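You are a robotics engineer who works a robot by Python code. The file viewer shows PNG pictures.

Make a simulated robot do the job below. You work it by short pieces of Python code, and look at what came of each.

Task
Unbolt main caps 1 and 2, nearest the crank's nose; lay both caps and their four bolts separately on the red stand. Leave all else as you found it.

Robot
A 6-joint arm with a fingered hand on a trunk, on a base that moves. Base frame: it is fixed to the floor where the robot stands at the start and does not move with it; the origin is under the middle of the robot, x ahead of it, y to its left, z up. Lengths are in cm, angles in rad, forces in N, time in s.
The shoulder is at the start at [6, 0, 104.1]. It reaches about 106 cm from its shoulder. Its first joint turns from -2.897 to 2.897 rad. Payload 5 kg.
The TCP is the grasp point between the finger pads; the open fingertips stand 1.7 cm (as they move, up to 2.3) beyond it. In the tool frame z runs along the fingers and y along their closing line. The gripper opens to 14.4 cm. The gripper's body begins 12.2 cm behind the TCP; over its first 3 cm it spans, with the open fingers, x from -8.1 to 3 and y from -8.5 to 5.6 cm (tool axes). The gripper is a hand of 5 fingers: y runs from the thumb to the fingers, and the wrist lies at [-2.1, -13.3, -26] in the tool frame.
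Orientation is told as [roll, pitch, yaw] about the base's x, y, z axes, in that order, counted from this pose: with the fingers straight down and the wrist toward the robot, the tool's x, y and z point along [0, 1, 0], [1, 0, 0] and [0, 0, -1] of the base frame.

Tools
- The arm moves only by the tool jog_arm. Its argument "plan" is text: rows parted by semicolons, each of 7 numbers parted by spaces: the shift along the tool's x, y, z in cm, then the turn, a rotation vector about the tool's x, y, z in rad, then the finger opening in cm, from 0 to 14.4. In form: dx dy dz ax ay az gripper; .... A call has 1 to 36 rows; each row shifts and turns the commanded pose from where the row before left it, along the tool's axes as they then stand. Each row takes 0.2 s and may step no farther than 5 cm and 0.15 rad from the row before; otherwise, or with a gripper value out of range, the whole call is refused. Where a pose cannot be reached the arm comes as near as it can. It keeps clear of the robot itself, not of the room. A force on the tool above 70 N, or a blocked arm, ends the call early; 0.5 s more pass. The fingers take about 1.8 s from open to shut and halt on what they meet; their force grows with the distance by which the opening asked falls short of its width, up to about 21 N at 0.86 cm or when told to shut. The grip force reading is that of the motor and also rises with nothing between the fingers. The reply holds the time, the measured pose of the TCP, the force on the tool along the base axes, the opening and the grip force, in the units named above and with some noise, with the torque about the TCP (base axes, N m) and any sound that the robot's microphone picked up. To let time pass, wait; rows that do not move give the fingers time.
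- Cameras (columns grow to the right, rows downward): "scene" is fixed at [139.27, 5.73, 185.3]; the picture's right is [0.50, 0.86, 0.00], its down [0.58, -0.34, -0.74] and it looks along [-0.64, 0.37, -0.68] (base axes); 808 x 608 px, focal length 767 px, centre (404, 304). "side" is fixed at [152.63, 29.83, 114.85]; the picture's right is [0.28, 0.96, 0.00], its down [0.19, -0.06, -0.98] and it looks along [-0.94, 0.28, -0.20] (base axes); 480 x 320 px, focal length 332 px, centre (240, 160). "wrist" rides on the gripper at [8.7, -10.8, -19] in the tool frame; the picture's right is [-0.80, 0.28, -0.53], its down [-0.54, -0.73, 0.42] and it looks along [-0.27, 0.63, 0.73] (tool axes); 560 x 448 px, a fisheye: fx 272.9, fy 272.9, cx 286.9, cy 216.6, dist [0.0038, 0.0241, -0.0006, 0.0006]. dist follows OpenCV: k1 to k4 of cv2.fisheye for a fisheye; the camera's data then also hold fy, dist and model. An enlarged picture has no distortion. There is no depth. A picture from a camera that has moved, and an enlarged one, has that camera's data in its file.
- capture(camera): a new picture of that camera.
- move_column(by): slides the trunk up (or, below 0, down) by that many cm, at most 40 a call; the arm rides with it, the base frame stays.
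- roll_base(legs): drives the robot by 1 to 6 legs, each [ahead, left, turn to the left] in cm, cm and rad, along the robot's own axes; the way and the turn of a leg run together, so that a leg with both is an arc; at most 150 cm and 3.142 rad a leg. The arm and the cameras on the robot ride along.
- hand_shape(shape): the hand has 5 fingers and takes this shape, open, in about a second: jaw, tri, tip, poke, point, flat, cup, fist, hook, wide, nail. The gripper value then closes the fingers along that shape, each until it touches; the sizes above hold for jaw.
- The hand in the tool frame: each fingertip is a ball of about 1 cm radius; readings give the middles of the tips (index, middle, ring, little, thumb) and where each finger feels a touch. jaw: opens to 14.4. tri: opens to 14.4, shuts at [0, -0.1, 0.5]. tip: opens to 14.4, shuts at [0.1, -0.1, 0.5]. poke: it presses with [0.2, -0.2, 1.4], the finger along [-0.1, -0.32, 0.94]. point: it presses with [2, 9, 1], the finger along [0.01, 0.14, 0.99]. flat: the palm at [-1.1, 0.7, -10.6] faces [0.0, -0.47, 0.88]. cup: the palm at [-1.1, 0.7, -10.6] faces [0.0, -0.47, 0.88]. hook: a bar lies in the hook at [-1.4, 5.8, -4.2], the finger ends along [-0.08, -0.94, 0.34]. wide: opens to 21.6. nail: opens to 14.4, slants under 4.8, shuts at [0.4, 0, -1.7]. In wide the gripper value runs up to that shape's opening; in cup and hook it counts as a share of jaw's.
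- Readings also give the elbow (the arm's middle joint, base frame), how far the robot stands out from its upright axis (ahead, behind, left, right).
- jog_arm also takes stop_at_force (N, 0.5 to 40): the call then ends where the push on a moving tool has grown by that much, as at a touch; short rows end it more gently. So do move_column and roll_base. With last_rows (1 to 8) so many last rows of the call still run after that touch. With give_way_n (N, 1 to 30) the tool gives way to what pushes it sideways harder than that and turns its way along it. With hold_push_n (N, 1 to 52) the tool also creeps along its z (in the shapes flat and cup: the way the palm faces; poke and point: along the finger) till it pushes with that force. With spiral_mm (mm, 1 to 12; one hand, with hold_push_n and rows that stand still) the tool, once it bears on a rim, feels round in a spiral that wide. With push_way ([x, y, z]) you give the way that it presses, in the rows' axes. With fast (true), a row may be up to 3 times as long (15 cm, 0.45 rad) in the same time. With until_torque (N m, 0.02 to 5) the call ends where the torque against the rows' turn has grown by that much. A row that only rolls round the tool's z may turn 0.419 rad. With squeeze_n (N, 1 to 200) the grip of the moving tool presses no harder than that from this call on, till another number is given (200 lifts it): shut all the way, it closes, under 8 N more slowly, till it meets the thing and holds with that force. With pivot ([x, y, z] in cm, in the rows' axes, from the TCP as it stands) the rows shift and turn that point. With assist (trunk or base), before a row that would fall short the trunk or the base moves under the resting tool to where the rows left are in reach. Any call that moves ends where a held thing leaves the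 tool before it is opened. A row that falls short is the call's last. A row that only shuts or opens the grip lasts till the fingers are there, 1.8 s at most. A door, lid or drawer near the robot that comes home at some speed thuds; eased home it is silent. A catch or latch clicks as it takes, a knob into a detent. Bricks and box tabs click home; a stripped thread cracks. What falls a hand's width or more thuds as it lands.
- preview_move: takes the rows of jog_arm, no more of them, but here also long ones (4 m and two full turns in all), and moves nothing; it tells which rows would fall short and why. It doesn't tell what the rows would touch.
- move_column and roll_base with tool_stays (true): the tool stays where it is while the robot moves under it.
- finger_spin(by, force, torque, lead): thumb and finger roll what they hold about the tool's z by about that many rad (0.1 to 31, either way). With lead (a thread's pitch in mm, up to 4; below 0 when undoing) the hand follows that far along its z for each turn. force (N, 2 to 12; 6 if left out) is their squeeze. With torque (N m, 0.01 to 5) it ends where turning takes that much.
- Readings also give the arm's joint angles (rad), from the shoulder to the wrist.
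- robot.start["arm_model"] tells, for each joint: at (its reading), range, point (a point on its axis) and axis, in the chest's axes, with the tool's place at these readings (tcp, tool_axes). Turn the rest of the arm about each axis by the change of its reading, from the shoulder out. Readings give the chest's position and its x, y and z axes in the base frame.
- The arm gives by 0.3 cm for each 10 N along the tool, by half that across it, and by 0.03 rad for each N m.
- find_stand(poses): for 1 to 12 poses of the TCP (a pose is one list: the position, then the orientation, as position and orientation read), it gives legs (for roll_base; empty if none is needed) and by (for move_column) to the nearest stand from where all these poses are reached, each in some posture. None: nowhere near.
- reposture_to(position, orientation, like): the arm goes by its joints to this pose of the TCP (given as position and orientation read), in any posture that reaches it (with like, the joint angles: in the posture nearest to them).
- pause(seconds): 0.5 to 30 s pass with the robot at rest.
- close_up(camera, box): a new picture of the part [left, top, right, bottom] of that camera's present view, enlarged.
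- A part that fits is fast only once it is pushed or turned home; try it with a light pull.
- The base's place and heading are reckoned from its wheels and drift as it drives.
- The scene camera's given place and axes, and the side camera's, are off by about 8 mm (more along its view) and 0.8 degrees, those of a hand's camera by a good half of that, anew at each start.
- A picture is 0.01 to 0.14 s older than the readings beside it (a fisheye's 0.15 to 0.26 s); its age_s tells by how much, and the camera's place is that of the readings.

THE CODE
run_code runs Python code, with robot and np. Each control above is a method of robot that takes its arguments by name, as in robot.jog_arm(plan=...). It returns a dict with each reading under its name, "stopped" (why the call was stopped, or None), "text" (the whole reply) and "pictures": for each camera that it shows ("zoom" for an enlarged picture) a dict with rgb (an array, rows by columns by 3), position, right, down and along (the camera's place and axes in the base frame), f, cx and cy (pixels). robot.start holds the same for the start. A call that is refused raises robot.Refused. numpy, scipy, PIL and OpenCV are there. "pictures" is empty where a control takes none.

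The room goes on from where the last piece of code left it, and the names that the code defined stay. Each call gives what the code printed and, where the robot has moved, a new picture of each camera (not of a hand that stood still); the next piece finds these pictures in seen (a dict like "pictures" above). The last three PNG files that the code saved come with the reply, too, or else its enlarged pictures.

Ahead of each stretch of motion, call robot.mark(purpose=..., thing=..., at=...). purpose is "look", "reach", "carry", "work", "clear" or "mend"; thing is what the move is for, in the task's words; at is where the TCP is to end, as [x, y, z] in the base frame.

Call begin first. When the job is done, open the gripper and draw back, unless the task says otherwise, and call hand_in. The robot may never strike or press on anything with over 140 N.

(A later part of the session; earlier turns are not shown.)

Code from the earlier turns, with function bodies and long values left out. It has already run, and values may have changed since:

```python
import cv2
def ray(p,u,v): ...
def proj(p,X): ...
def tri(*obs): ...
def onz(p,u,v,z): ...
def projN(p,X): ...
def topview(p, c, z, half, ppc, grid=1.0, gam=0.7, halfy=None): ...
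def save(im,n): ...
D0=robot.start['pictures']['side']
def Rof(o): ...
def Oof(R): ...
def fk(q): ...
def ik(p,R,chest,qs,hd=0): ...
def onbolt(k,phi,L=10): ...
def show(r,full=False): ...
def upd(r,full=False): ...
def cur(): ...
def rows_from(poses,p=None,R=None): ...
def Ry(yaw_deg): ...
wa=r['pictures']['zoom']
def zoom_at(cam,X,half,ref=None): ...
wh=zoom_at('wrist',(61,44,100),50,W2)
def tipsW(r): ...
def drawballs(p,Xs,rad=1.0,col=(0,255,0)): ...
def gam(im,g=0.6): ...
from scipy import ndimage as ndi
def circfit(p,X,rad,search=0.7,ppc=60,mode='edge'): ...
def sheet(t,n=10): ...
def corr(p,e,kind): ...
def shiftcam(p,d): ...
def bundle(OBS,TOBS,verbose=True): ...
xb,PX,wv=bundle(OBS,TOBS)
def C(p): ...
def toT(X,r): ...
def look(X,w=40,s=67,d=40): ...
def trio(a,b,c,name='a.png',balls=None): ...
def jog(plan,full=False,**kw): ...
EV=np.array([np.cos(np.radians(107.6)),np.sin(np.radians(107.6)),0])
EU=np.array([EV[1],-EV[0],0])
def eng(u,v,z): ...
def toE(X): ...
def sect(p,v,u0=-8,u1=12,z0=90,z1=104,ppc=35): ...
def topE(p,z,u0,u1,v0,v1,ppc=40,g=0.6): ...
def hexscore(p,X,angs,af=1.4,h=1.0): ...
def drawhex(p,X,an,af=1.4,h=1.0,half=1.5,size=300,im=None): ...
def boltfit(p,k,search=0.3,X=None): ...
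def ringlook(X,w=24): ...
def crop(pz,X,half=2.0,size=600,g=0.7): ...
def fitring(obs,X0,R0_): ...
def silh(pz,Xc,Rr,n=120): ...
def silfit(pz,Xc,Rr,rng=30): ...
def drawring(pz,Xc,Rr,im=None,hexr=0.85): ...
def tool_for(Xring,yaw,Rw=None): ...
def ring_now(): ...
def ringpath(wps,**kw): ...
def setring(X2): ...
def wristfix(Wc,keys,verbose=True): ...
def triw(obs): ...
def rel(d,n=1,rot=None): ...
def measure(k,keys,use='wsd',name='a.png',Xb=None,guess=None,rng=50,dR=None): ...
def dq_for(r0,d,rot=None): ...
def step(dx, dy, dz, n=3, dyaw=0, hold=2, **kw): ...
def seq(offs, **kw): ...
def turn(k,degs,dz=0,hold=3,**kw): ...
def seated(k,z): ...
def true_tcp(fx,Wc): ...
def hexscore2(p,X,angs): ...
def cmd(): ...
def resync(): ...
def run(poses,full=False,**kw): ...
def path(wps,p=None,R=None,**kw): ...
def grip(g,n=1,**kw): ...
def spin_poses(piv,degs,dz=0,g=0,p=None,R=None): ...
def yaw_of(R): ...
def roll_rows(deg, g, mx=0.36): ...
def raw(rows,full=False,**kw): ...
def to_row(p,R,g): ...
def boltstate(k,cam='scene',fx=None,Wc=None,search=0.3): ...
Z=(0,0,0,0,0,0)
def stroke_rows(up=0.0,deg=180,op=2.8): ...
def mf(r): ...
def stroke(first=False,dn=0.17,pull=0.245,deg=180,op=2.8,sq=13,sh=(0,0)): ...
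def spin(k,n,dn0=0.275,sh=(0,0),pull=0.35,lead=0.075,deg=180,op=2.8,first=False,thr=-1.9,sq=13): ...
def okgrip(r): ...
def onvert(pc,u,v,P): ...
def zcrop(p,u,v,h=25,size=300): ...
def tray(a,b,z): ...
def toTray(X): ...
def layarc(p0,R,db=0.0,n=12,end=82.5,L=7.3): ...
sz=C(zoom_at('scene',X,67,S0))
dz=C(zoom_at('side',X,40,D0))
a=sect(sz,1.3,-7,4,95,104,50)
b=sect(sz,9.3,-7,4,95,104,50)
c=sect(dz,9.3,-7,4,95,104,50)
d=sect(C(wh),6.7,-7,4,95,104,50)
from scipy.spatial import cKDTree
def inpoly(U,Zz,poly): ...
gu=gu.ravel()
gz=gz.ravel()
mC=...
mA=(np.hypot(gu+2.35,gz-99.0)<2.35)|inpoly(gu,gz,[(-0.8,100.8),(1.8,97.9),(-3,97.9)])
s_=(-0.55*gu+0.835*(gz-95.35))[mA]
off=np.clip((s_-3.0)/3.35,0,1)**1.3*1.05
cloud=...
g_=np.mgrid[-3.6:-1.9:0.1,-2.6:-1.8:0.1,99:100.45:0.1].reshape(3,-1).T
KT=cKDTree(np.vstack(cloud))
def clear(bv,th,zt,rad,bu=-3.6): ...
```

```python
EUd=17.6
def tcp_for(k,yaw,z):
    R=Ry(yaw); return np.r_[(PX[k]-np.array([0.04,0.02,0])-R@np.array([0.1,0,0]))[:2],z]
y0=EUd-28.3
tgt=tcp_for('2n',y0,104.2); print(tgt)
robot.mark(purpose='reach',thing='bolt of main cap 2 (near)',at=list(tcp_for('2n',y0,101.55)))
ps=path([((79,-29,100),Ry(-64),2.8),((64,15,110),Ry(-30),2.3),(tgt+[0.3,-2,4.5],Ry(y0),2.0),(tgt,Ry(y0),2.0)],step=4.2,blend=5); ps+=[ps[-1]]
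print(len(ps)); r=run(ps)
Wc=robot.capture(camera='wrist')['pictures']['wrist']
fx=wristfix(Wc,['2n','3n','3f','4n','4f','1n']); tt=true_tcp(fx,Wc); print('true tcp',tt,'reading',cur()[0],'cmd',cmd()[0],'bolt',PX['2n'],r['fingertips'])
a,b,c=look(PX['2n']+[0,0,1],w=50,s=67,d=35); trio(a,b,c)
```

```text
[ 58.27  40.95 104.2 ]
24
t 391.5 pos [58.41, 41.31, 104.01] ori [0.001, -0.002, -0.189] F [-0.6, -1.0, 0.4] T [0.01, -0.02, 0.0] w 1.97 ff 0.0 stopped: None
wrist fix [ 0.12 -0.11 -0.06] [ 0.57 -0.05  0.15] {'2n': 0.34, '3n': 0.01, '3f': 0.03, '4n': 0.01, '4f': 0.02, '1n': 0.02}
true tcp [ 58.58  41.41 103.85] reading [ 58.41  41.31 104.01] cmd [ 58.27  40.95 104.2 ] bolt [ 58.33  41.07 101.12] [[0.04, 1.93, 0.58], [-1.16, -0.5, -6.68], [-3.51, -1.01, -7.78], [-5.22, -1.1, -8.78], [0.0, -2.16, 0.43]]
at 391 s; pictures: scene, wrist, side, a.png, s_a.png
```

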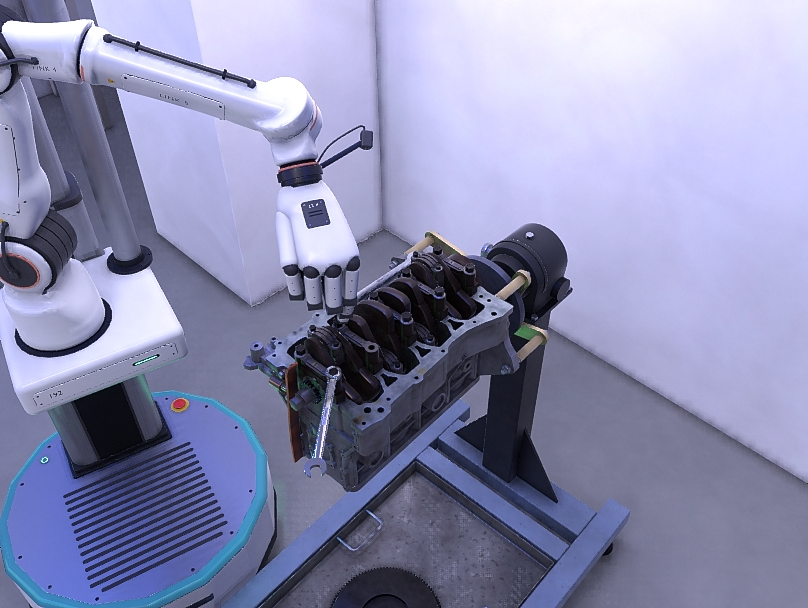

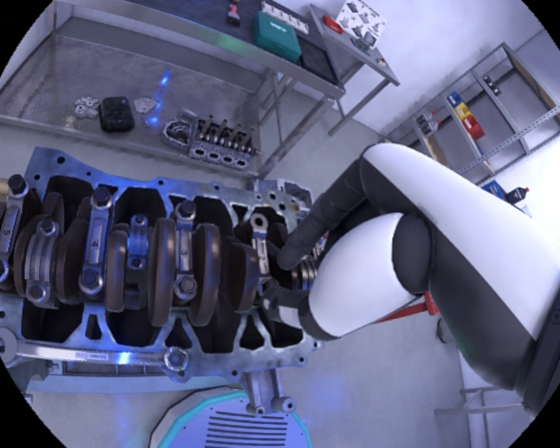

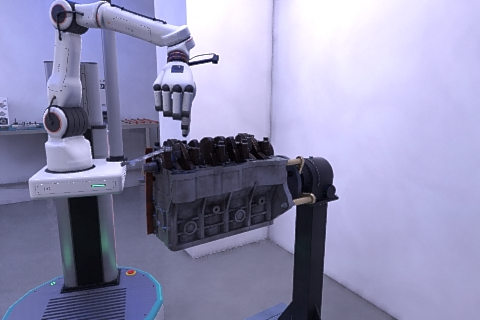

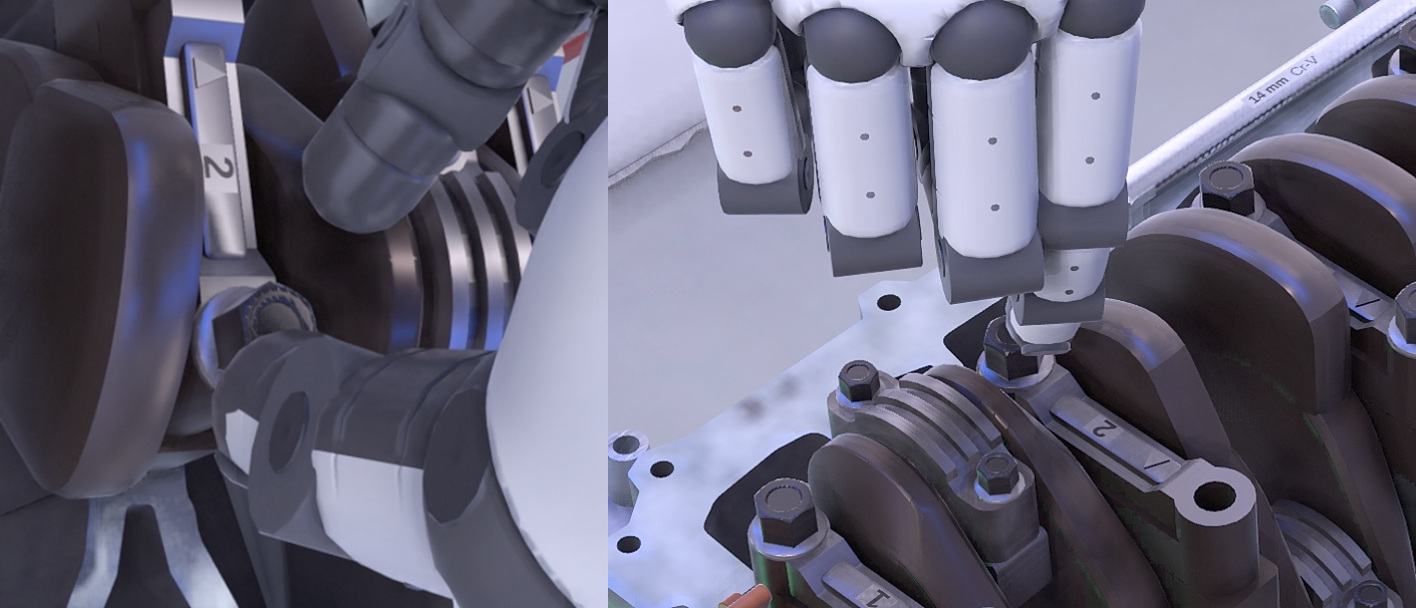

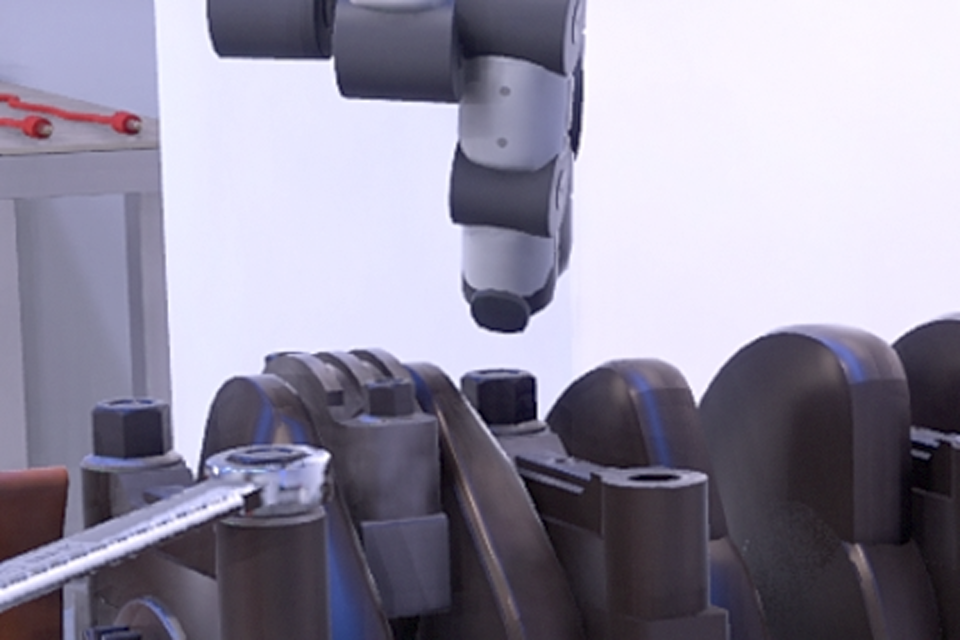

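```python
p,R=cmd()
r=run([(p+[-0.12,-0.22,-0.7],R,2.0),(p+[-0.15,-0.27,-1.3],R,2.0),(p+[-0.15,-0.27,-1.3],R,2.0)])
Wc=robot.capture(camera='wrist')['pictures']['wrist']
fx=wristfix(Wc,['3n','3f','4n','4f','1n']); tt=true_tcp(fx,Wc); print('true tcp',tt,'reading',cur()[0],'cmd',cmd()[0],'bolt',PX['2n'],r['fingertips'],r['chest position'])
a,b,c=look(PX['2n']+[0,0,0.5],w=40,s=67,d=27); trio(a,b,c)
```

```text
t 392.4 pos [58.31, 40.89, 102.65] ori [0.001, -0.002, -0.189] F [0.0, 0.0, 0.1] T [-0.02, 0.01, 0.03] w 1.96 ff 0.0 stopped: None
wrist fix [ 0.03  0.05 -0.15] [-0.29 -0.02  0.73] {'3n': 0.08, '3f': 0.07, '4n': 0.12, '4f': 0.2, '1n': 0.03}
true tcp [ 58.48  40.96 102.56] reading [ 58.31  40.89 102.65] cmd [ 58.12  40.68 102.9 ] bolt [ 58.33  41.07 101.12] [[0.04, 1.93, 0.58], [-1.16, -0.5, -6.68], [-3.51, -1.01, -7.78], [-5.22, -1.1, -8.78], [0.0, -2.16, 0.43]] [13.0, 3.37, 104.17]
at 392 s; pictures: scene, wrist, side, a.png, s_a.png
```

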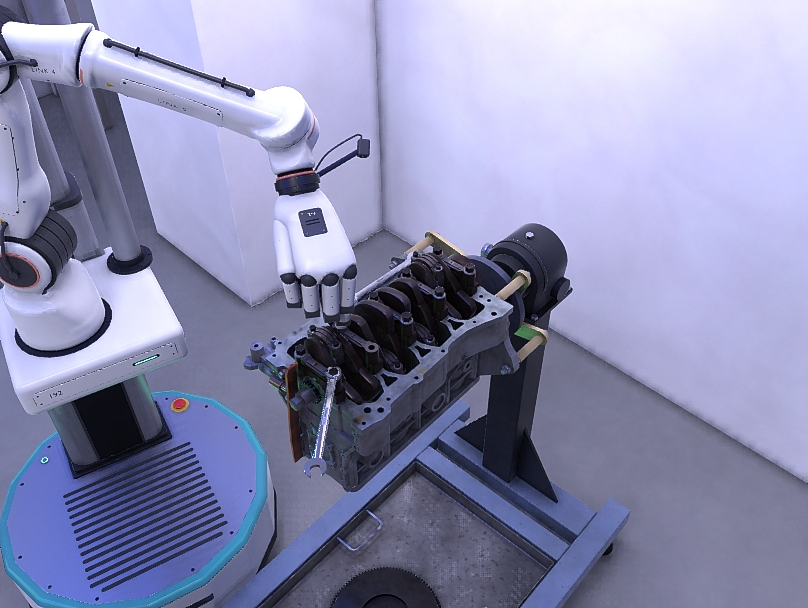

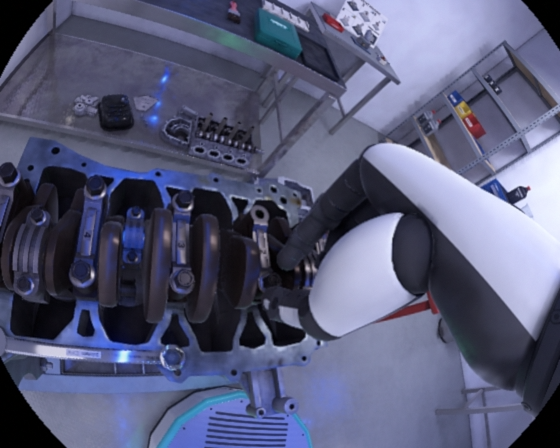

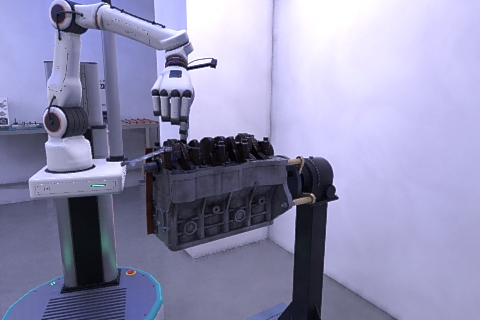

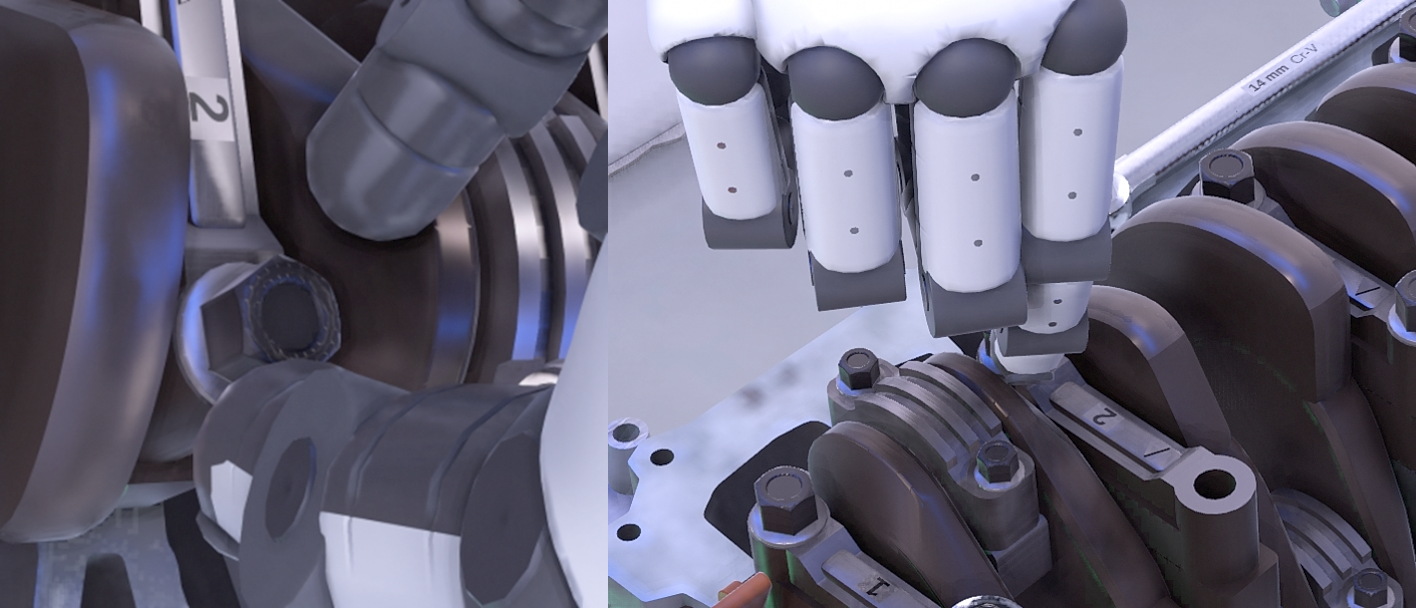

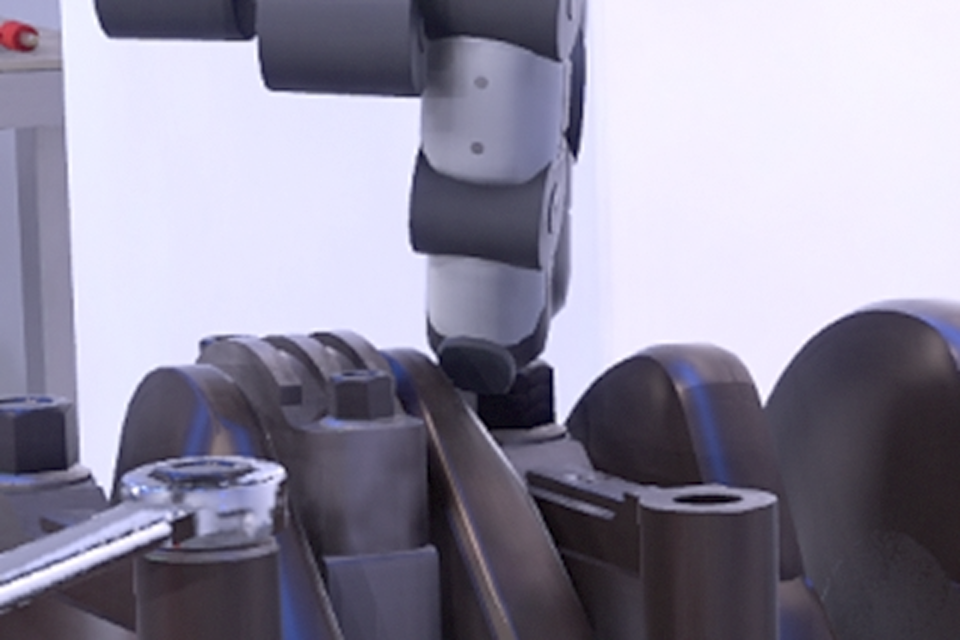

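```python
p,R=cmd()
r=run([(p+[-0.08,0.03,-0.6],R,2.0),(p+[-0.1,0.04,-1.15],R,2.0),(p+[-0.1,0.04,-1.15],R,2.0)],stop_at_force=5)
if not r['stopped']:
    robot.mark(purpose='work',thing='bolt of main cap 2 (near)',at=list(cur()[0]))
    r=raw([Z+(0,),Z+(0,)],squeeze_n=200); print(r['touch'],r['fingertips'])
    a0,b0,c0=look(PX['2n']+[0,0,0.],w=40,s=67,d=27)
    if okgrip(r):
        r=raw([(0,0,0,0,0,-np.radians(6.3),0)]*6+[Z+(0,)],until_torque=0.35); print(r['touch'],r['fingertips'])
a,b,c=look(PX['2n']+[0,0,0.],w=40,s=67,d=27); trio(a0,a,c)
```

```text
t 393.5 pos [58.27, 40.98, 101.71] ori [0.002, -0.001, -0.187] F [-1.6, 3.0, 2.4] T [0.0, -0.04, 0.06] w 2.18 ff 0.0 stopped: None
t 395.0 pos [58.27, 40.86, 101.65] ori [0.001, -0.003, -0.191] F [2.0, 0.3, 1.9] T [-0.03, -0.01, -0.01] w 1.0 ff 21.7 stopped: None
[[0.19, 0.67, 0.56], None, None, None, [0.08, -0.75, 0.44]] [[0.22, 1.46, 0.59], [-1.16, -0.52, -7.81], [-3.49, -0.88, -8.9], [-5.06, -0.95, -9.74], [0.05, -1.48, 0.37]]
t 396.7 pos [58.33, 40.88, 101.7] ori [-0.004, -0.002, 0.47] F [-0.8, 1.6, 1.8] T [0.07, -0.01, 0.02] w 0.91 ff 20.6 stopped: None
[[0.18, 0.71, 0.58], None, None, None, [0.0, -0.6, 0.49]] [[0.27, 1.36, 0.55], [-1.23, -0.32, -8.44], [-3.53, -0.63, -9.3], [-5.19, -0.72, -10.03], [-0.19, -1.39, 0.32]]
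Traceback (most recent call last):
  File "code103", line 9, in <module>
    a,b,c=look(PX['2n']+[0,0,0.],w=40,s=67,d=27); trio(a0,a,c)
                                                  ~~~~^^^^^^^^
  File "code17", line 10, in trio
    save(np.hstack([cv2.resize(f(a),(608,608)),f(b)]),name); save(cv2.resize(f(c),(960,640),interpolation=cv2.INTER_CUBIC),'s_'+name)
         ~~~~~~~~~^^^^^^^^^^^^^^^^^^^^^^^^^^^^^^^^^^^
ValueError: all the input array dimensions except for the concatenation axis must match exactly, but along dimension 0, the array at index 0 has size 608 and the array at index 1 has size 560
at 397 s; pictures: scene, wrist, side, 604_zoom.png, 605_zoom.png, 606_zoom.png
```

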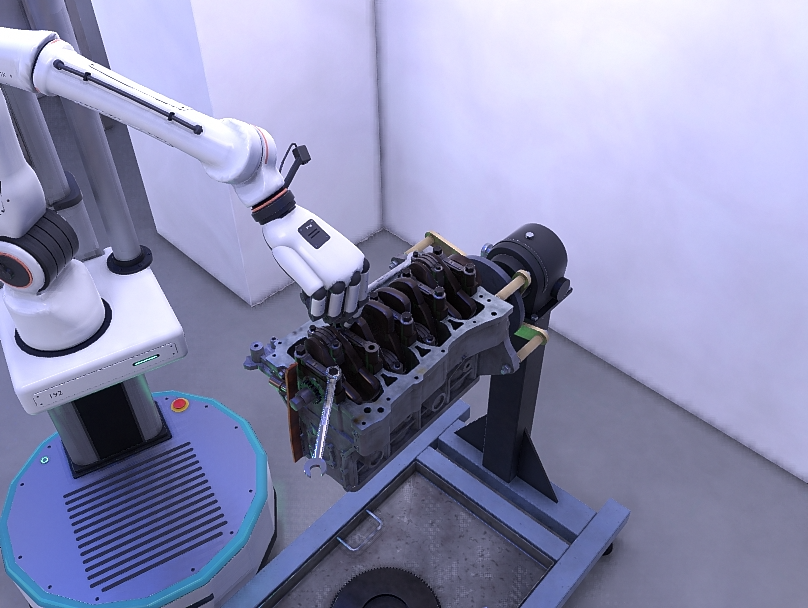

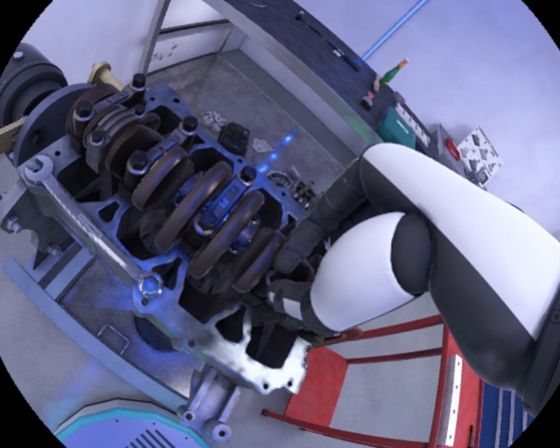

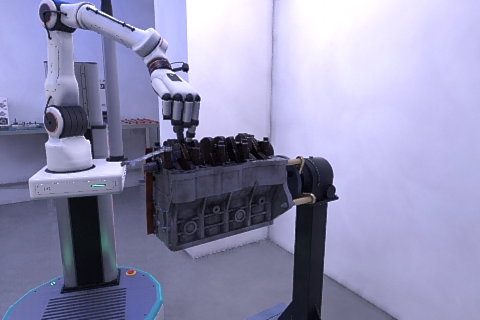

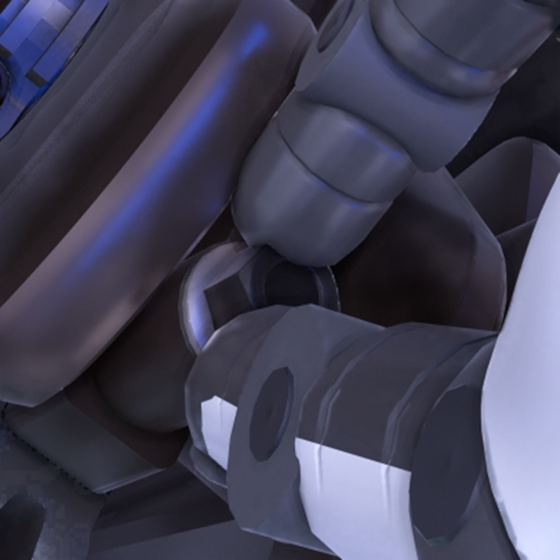

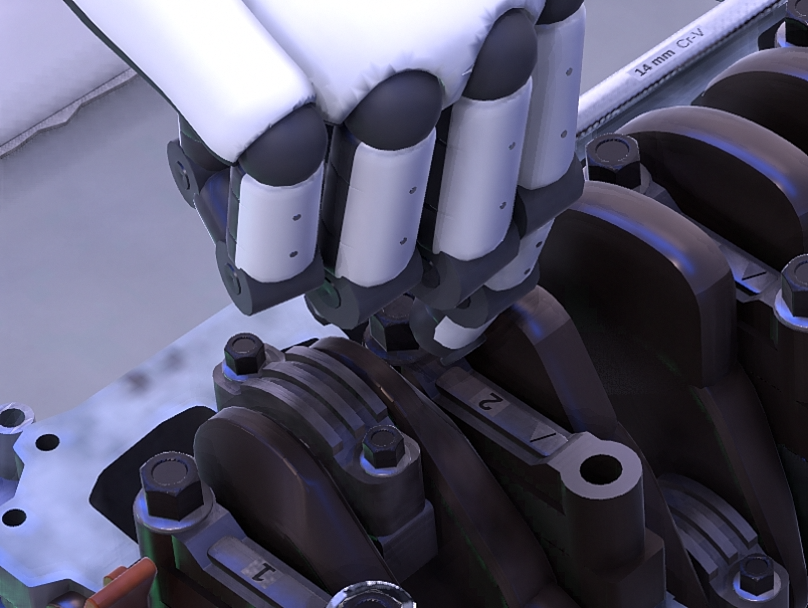

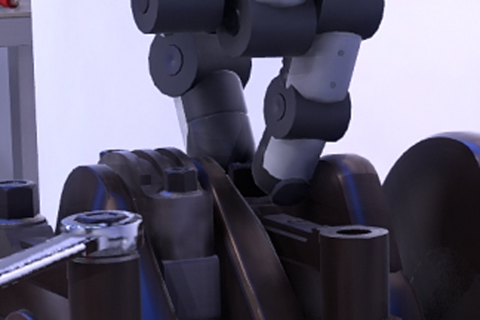

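```python
def hexang(z,X,search=0.35,r0=0.445):
    Y,_,_=circfit(z,X,r0,search=search)
    angs=np.arange(0,60,1.0); s=ndi.gaussian_filter1d(hexscore(z,Y,angs,af=1.39,h=0.9),1,mode='wrap'); an=angs[s.argmax()]
    return an,Y,drawhex(z,Y,an,h=0.9,size=450,half=2.0)
o=[hexang(q,PX['2n']) for q in (a0,a,b)]
print([(x[0],x[1]) for x in o]); save(np.hstack([x[2] for x in o]),'a.png')
```

```text
[(np.float64(20.0), array([ 58.28,  41.24, 101.12])), (np.float64(50.0), array([ 58.25,  41.3 , 101.12])), (np.float64(22.0), array([ 58.57,  40.73, 101.12]))]
at 397 s; pictures: a.png
```

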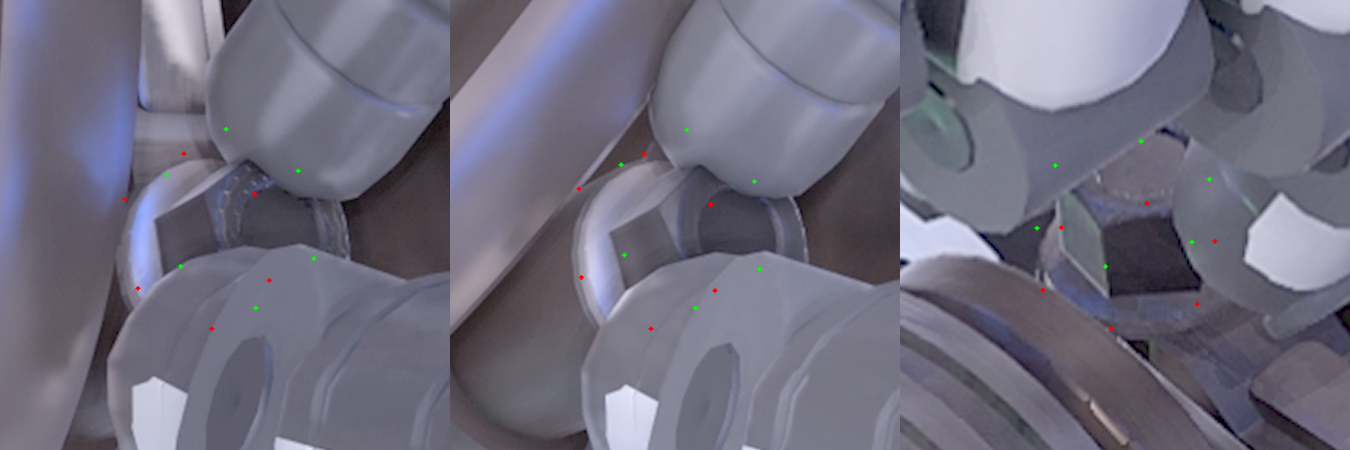

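```python
def theta(): return np.degrees(np.arctan2(cmd()[1][1,1],cmd()[1][0,1]))-EUd
def fE(r): f=mf(r); return np.array([f@EU,f@EV,f[2]])
for i in range(3):
    r=raw([(0,0,0,0,0,-np.radians(5),0),Z+(0,),Z+(0,)],squeeze_n=14); print('  theta %.1f'%theta(),'F(u,v,z)',fE(r),r['touch'],r['fingertips'][0],r['fingertips'][4])
    if fE(r)[1]<-3: break
a,b,c=look(PX['2n']+[0,0,0.],w=40,s=67,d=27); trio(a,b,c)
```

```text
t 397.7 pos [58.47, 41.02, 101.62] ori [-0.001, 0.001, 0.553] F [1.5, 3.7, 1.1] T [0.02, -0.01, -0.04] w 1.07 ff 14.4 stopped: None
  theta 14.5 F(u,v,z) [1.9  3.02 1.94] [[0.21, 0.73, 0.65], None, None, None, [0.14, -0.66, 0.47]] [0.15, 1.38, 0.55] [0.03, -1.5, 0.27]
t 398.4 pos [58.48, 40.98, 101.64] ori [-0.007, -0.002, 0.643] F [2.3, 1.9, 1.5] T [0.04, -0.04, -0.04] w 1.02 ff 14.0 stopped: None
  theta 19.5 F(u,v,z) [2.45 1.7  1.75] [[0.16, 0.94, 0.57], None, None, None, [0.1, -0.61, 0.52]] [0.15, 1.38, 0.55] [0.05, -1.58, 0.44]
t 399.1 pos [58.55, 40.88, 101.68] ori [-0.004, -0.005, 0.722] F [2.1, -1.6, 2.4] T [0.01, -0.03, -0.18] w 1.03 ff 14.1 stopped: None
  theta 24.5 F(u,v,z) [ 1.74 -2.27  2.59] [[0.38, 1.26, 0.55], None, None, None, [0.08, -0.71, 0.66]] [0.15, 1.38, 0.55] [0.16, -1.48, 0.38]
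at 399 s; pictures: scene, wrist, side, a.png, s_a.png
```

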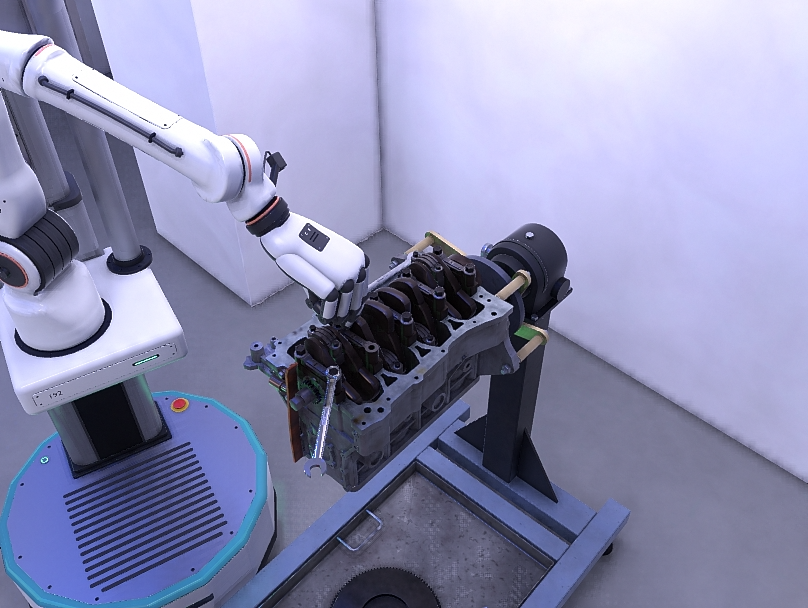

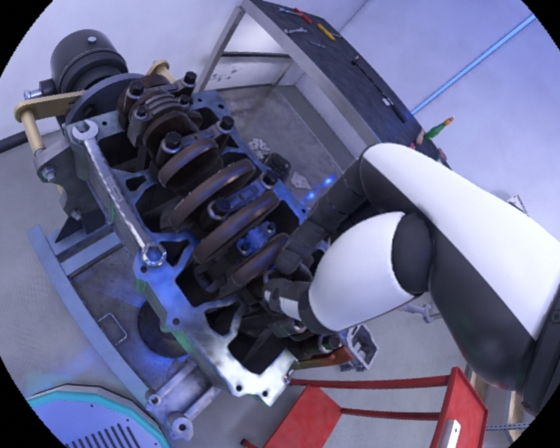

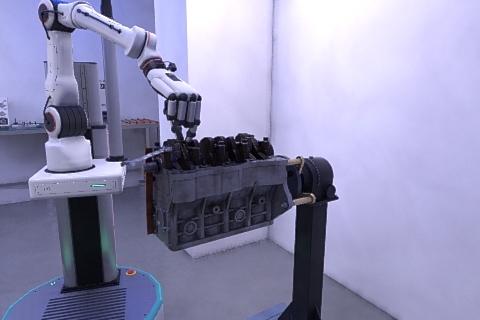

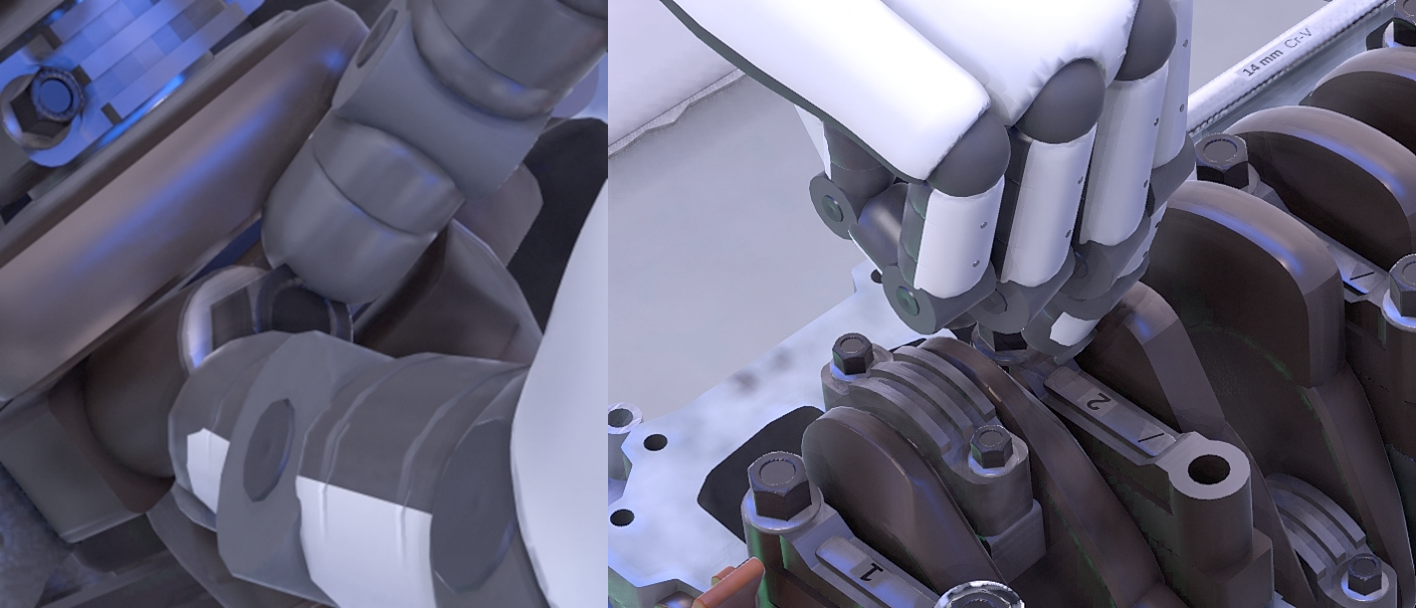

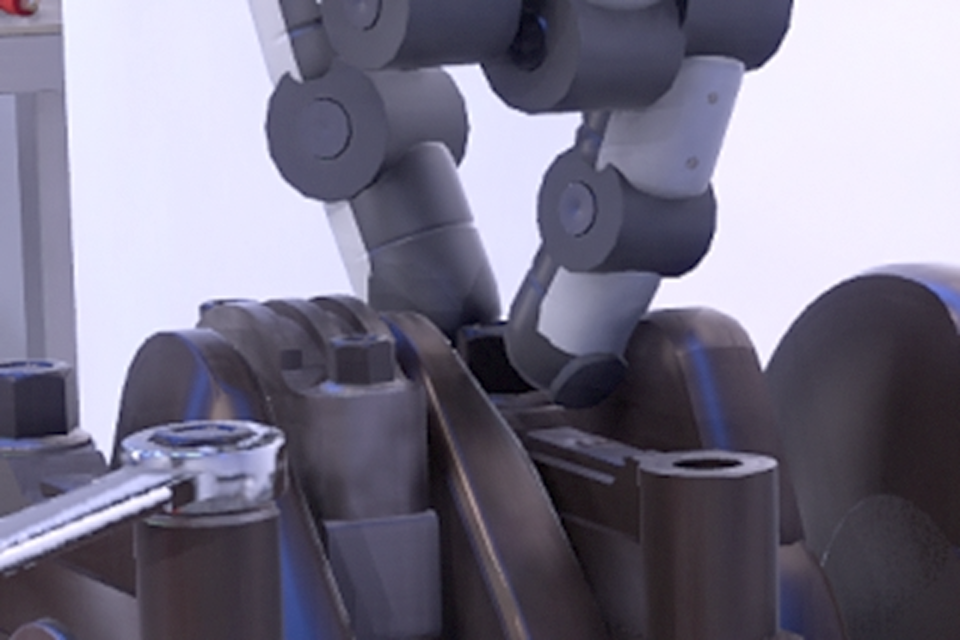

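```python
def rollrows(deg,g):
    a=np.radians(abs(deg)); n=max(int(np.ceil(a/0.40+0.6)),2); w=np.ones(n); w[0]=w[-1]=0.7; w*=a/w.sum()
    return [(0,0,0,0,0,-np.sign(deg)*x,g) for x in w]
def shorts(n,t0,t1,up,op=1.75,sh=(0,0,0),sq=14,tail=True):
    # n strokes from t0 to t1 (deg, engine frame); begins and ends gripped
    rows=[]; t=theta()
    for i in range(n):
        rows+=[Z+(op,)]
        d=np.array([0,0,up*n])+sh[0]*EU+sh[1]*EV+[0,0,sh[2]] if i==0 else np.zeros(3)
        if np.linalg.norm(d)>1e-4: rows+=[(*(Ry(t+EUd).T@d),0,0,0,op)]
        rows+=rollrows(t0-t,op)+[Z+(0,)]+rollrows(t1-t0,0); t=t1
    if tail and len(rows)<=34: rows+=[Z+(0,)]*2
    r=raw(rows,squeeze_n=sq); print('   theta %.1f F(u,v,z)'%theta(),fE(r),'cmd z %.2f'%cmd()[0][2],r.get('touch'),len(rows)); return r
def sidez(k,rise=0,half=14):
    X=PX[k]+[0,0,rise-0.4]; return C(zoom_at('side',X,40,D0))
def sidegrid(z,k,rise=0,size=500):
    X=PX[k]+[0,0,rise-0.5]; q=crop(z,X,half=2.0,size=size,g=0.5); im=q['rgb'].copy()
    for h in np.arange(0,2.01,0.25):
        u,v=proj(q,PX[k]+[0,0,h]); cv2.line(im,(int(u)-6,int(v)),(int(u)+6,int(v)),(0,255,0),1)
        if h%0.5==0: cv2.putText(im,'%g'%h,(int(u)+8,int(v)+4),0,0.4,(0,255,0),1)
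    return im
s0=sidez('2n')
r=shorts(3,-32,20,0.025,sh=(0.05,0.06,0.03)); a1=look(PX['2n'],w=40)[0]
r=shorts(3,-32,20,0.025); a2=look(PX['2n'],w=40)[0]; s1=sidez('2n')
save(np.hstack([sidegrid(s0,'2n'),sidegrid(s1,'2n')]),'a.png'); save(np.hstack([gam(q['rgb'],0.6) for q in (a,a1,a2)]),'b.png')
```

```text
t 408.5 pos [58.29, 40.87, 101.9] ori [-0.006, 0.003, 0.651] F [-1.7, -3.0, 4.2] T [0.01, -0.05, -0.05] w 1.45 ff 14.4 stopped: None
   theta 20.0 F(u,v,z) [-2.17 -1.99  4.79] cmd z 101.86 [[0.32, 1.05, 0.71], None, None, None, [0.16, -0.51, 0.73]] 28
t 420.1 pos [58.34, 40.92, 101.91] ori [-0.005, 0.002, 0.653] F [1.5, 2.3, 2.1] T [0.05, -0.08, -0.03] w 1.28 ff 13.6 stopped: None
   theta 20.0 F(u,v,z) [0.64 1.88 2.58] cmd z 101.93 [[0.32, 0.99, 0.7], None, None, None, [-0.01, -0.71, 0.59]] 27
at 420 s; pictures: scene, wrist, side, a.png, b.png
```

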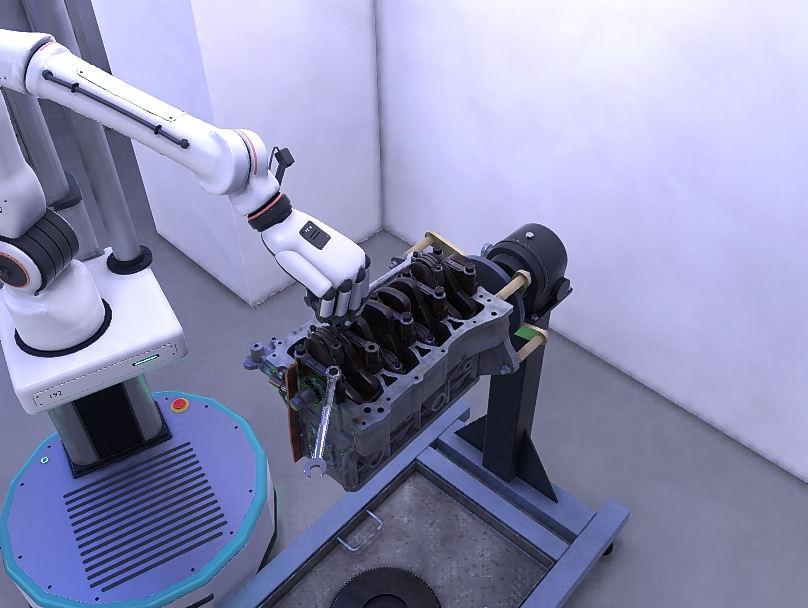

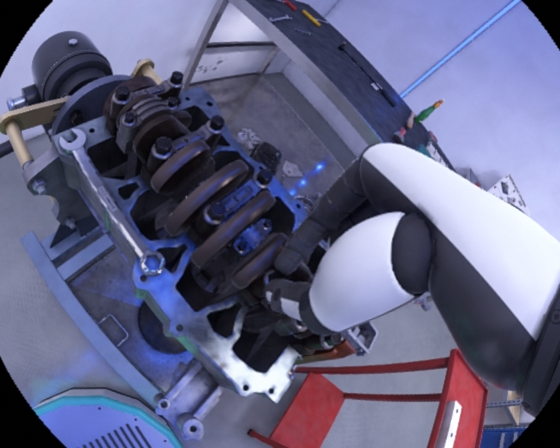

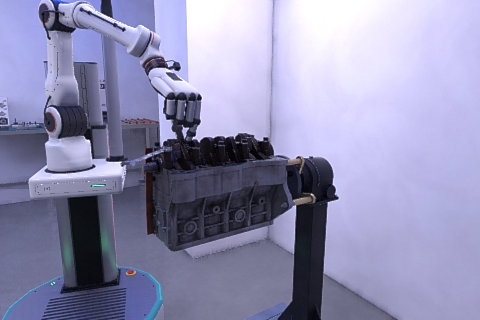

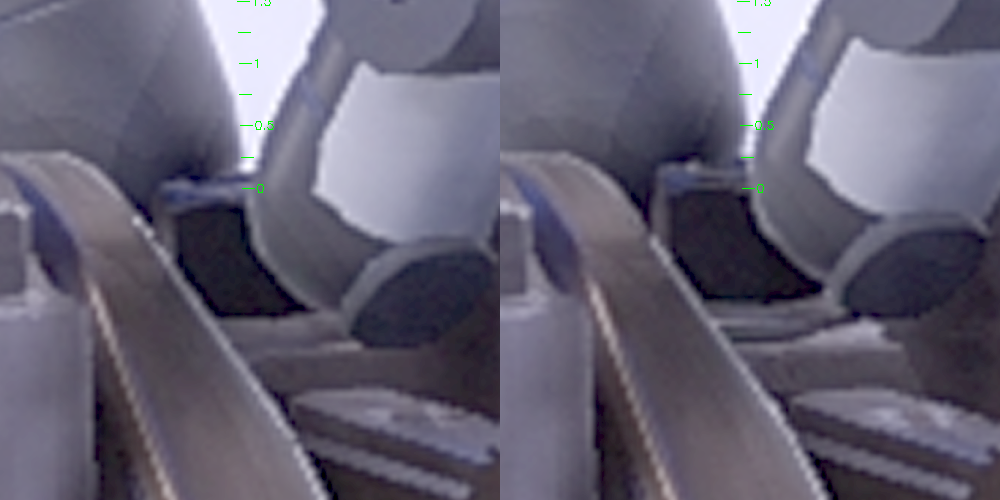

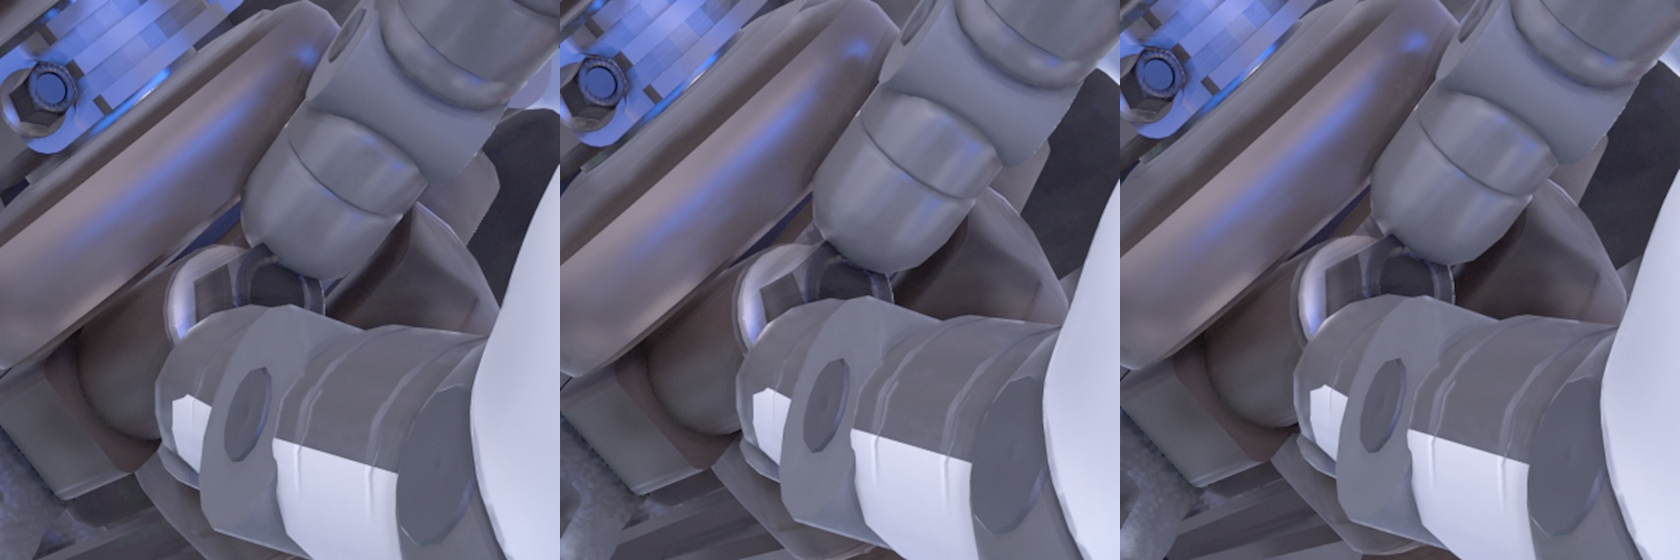

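```python
def bolt_rise_side(z,z0,k,r0=0.0):
    # rise of the head between two side pictures, by matching its dark flat
    pass
for i in range(4):
    r=shorts(3,-33,20,0.0 if i<2 else 0.025)
    if r['stopped'] or np.linalg.norm(mf(r))>9: break
a2=look(PX['2n'],w=40)[0]; s2=sidez('2n')
save(np.hstack([sidegrid(s1,'2n'),sidegrid(s2,'2n'),cv2.resize(gam(a2['rgb'],0.6),(500,500))]),'a.png')
```

```text
t 429.0 pos [58.45, 40.92, 102.11] ori [-0.006, 0.002, 0.656] F [-1.6, 1.8, 2.0] T [0.01, -0.02, -0.02] w 1.38 ff 14.0 stopped: None
   theta 20.0 F(u,v,z) [-0.56  3.2   3.36] cmd z 101.93 [[0.23, 0.89, 0.75], None, None, None, [0.2, -0.6, 0.65]] 26
t 437.6 pos [58.38, 41.08, 101.85] ori [-0.002, 0.005, 0.653] F [-0.9, -0.8, 3.5] T [0.02, 0.03, -0.09] w 1.57 ff 13.8 stopped: None
   theta 20.0 F(u,v,z) [-1.14  0.1   2.54] cmd z 101.93 [[0.49, 1.1, 0.62], None, None, None, [0.14, -0.7, 0.58]] 26
t 447.3 pos [58.48, 41.08, 102.06] ori [-0.003, 0.003, 0.652] F [-1.1, -1.5, 6.3] T [0.0, 0.01, -0.02] w 1.04 ff 5.3 stopped: None
   theta 20.0 F(u,v,z) [-0.3   0.05  6.3 ] cmd z 102.01 [[0.2, 1.16, 0.94], None, None, None, [0.2, -0.65, 0.94]] 27
t 457.9 pos [58.37, 41.0, 102.23] ori [-0.001, 0.003, 0.652] F [-1.3, 0.1, 2.8] T [0.01, 0.0, -0.02] w 1.32 ff 4.8 stopped: None
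   theta 20.0 F(u,v,z) [-0.61  0.74  3.32] cmd z 102.08 [[0.2, 1.06, 0.94], None, None, None, [-0.04, -0.56, 0.83]] 27
at 458 s; pictures: scene, wrist, side, a.png
```

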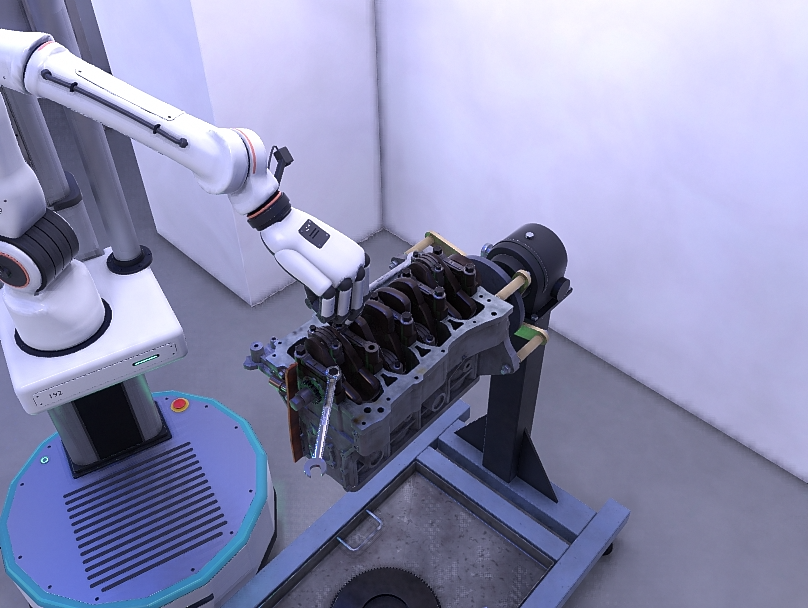

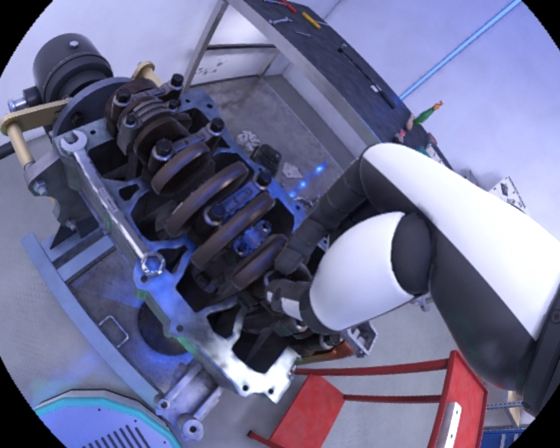

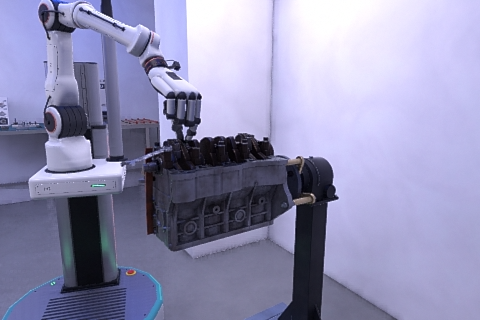

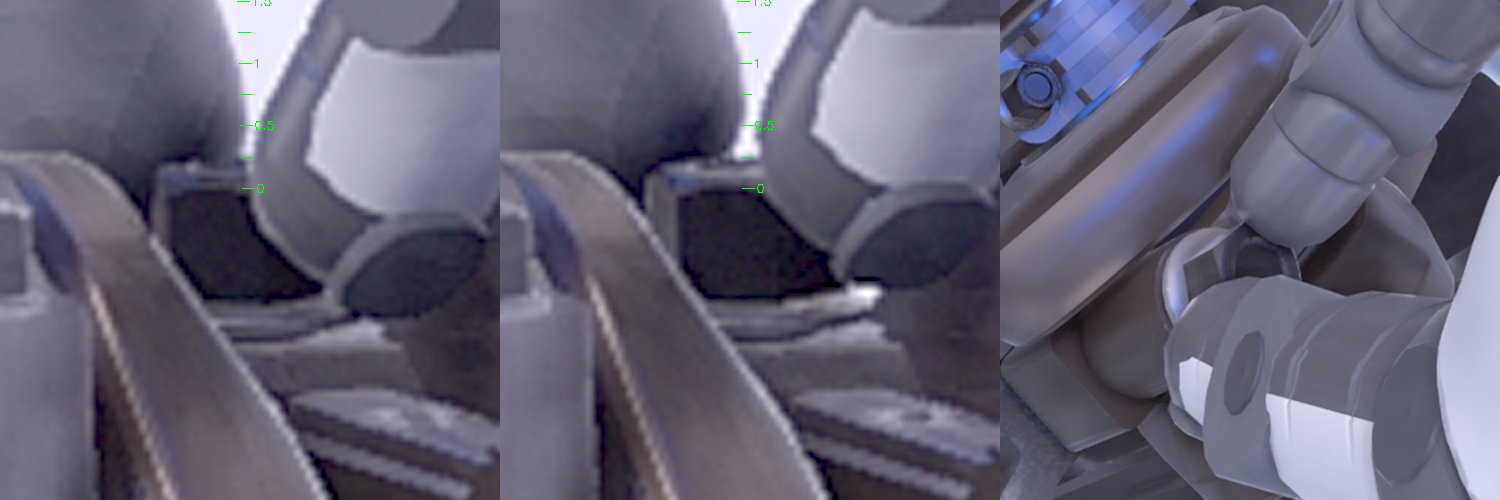

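```python
robot.mark(purpose='mend',thing='bolt of main cap 2 (near)',at=[58.3,41.0,101.55])
def rep(r): print('   theta %.1f F(u,v,z)'%theta(),fE(r),'pos E',toE(np.array(r['position'])),r.get('touch'),r['fingertips'][0],r['fingertips'][4])
op=1.8
r=raw([Z+(op,)]+rollrows(-20,op)+[(0,0,0.5,0,0,0,op)]+rollrows(-30,op)+[Z+(op,)]*2); rep(r); w0=look(PX['2n'],w=30)[0]
r=raw([Z+(0,)]*3,squeeze_n=200); rep(r); w1_=look(PX['2n'],w=30)[0]
r=raw(rollrows(51,0)+[Z+(0,)]*2); rep(r); w2_=look(PX['2n'],w=30)[0]; s3=sidez('2n')
save(np.hstack([gam(q['rgb'],0.55) for q in (w0,w1_,w2_)]),'a.png'); save(np.hstack([sidegrid(s2,'2n'),sidegrid(s3,'2n')]),'b.png')
```

```text
t 460.4 pos [58.34, 41.03, 101.52] ori [-0.003, -0.001, -0.22] F [-1.9, 3.8, 1.6] T [-0.03, -0.02, 0.07] w 1.8 ff 0.1 stopped: None
   theta -30.0 F(u,v,z) [0.81 3.24 1.16] pos E [ -3.61   7.98 101.52] [[-0.45, 1.99, 0.58], None, None, None, [-0.1, -0.68, 0.45]] [0.07, 1.56, 0.43] [0.02, -1.69, 0.36]
t 461.7 pos [58.25, 41.12, 101.54] ori [-0.003, -0.001, -0.223] F [-1.5, 3.2, 1.8] T [0.02, 0.02, 0.0] w 1.63 ff 21.4 stopped: None
   theta -30.0 F(u,v,z) [-0.41  3.51  1.18] pos E [ -3.67   8.09 101.54] [[0.32, 0.71, 0.38], None, None, None, [-0.01, -0.71, 0.29]] [0.39, 1.45, 0.39] [0.03, -1.58, 0.3]
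t 463.2 pos [58.41, 40.88, 101.53] ori [-0.001, 0.002, 0.665] F [0.6, -1.9, 2.4] T [-0.08, 0.0, -0.25] w 1.59 ff 21.3 stopped: None
   theta 21.0 F(u,v,z) [-0.38 -1.52  3.07] pos E [ -3.59   7.82 101.53] [[0.41, 1.49, 0.59], None, None, None, [0.06, -0.65, 0.32]] [0.2, 1.5, 0.45] [0.19, -1.42, 0.24]
at 463 s; pictures: scene, wrist, side, a.png, b.png
```

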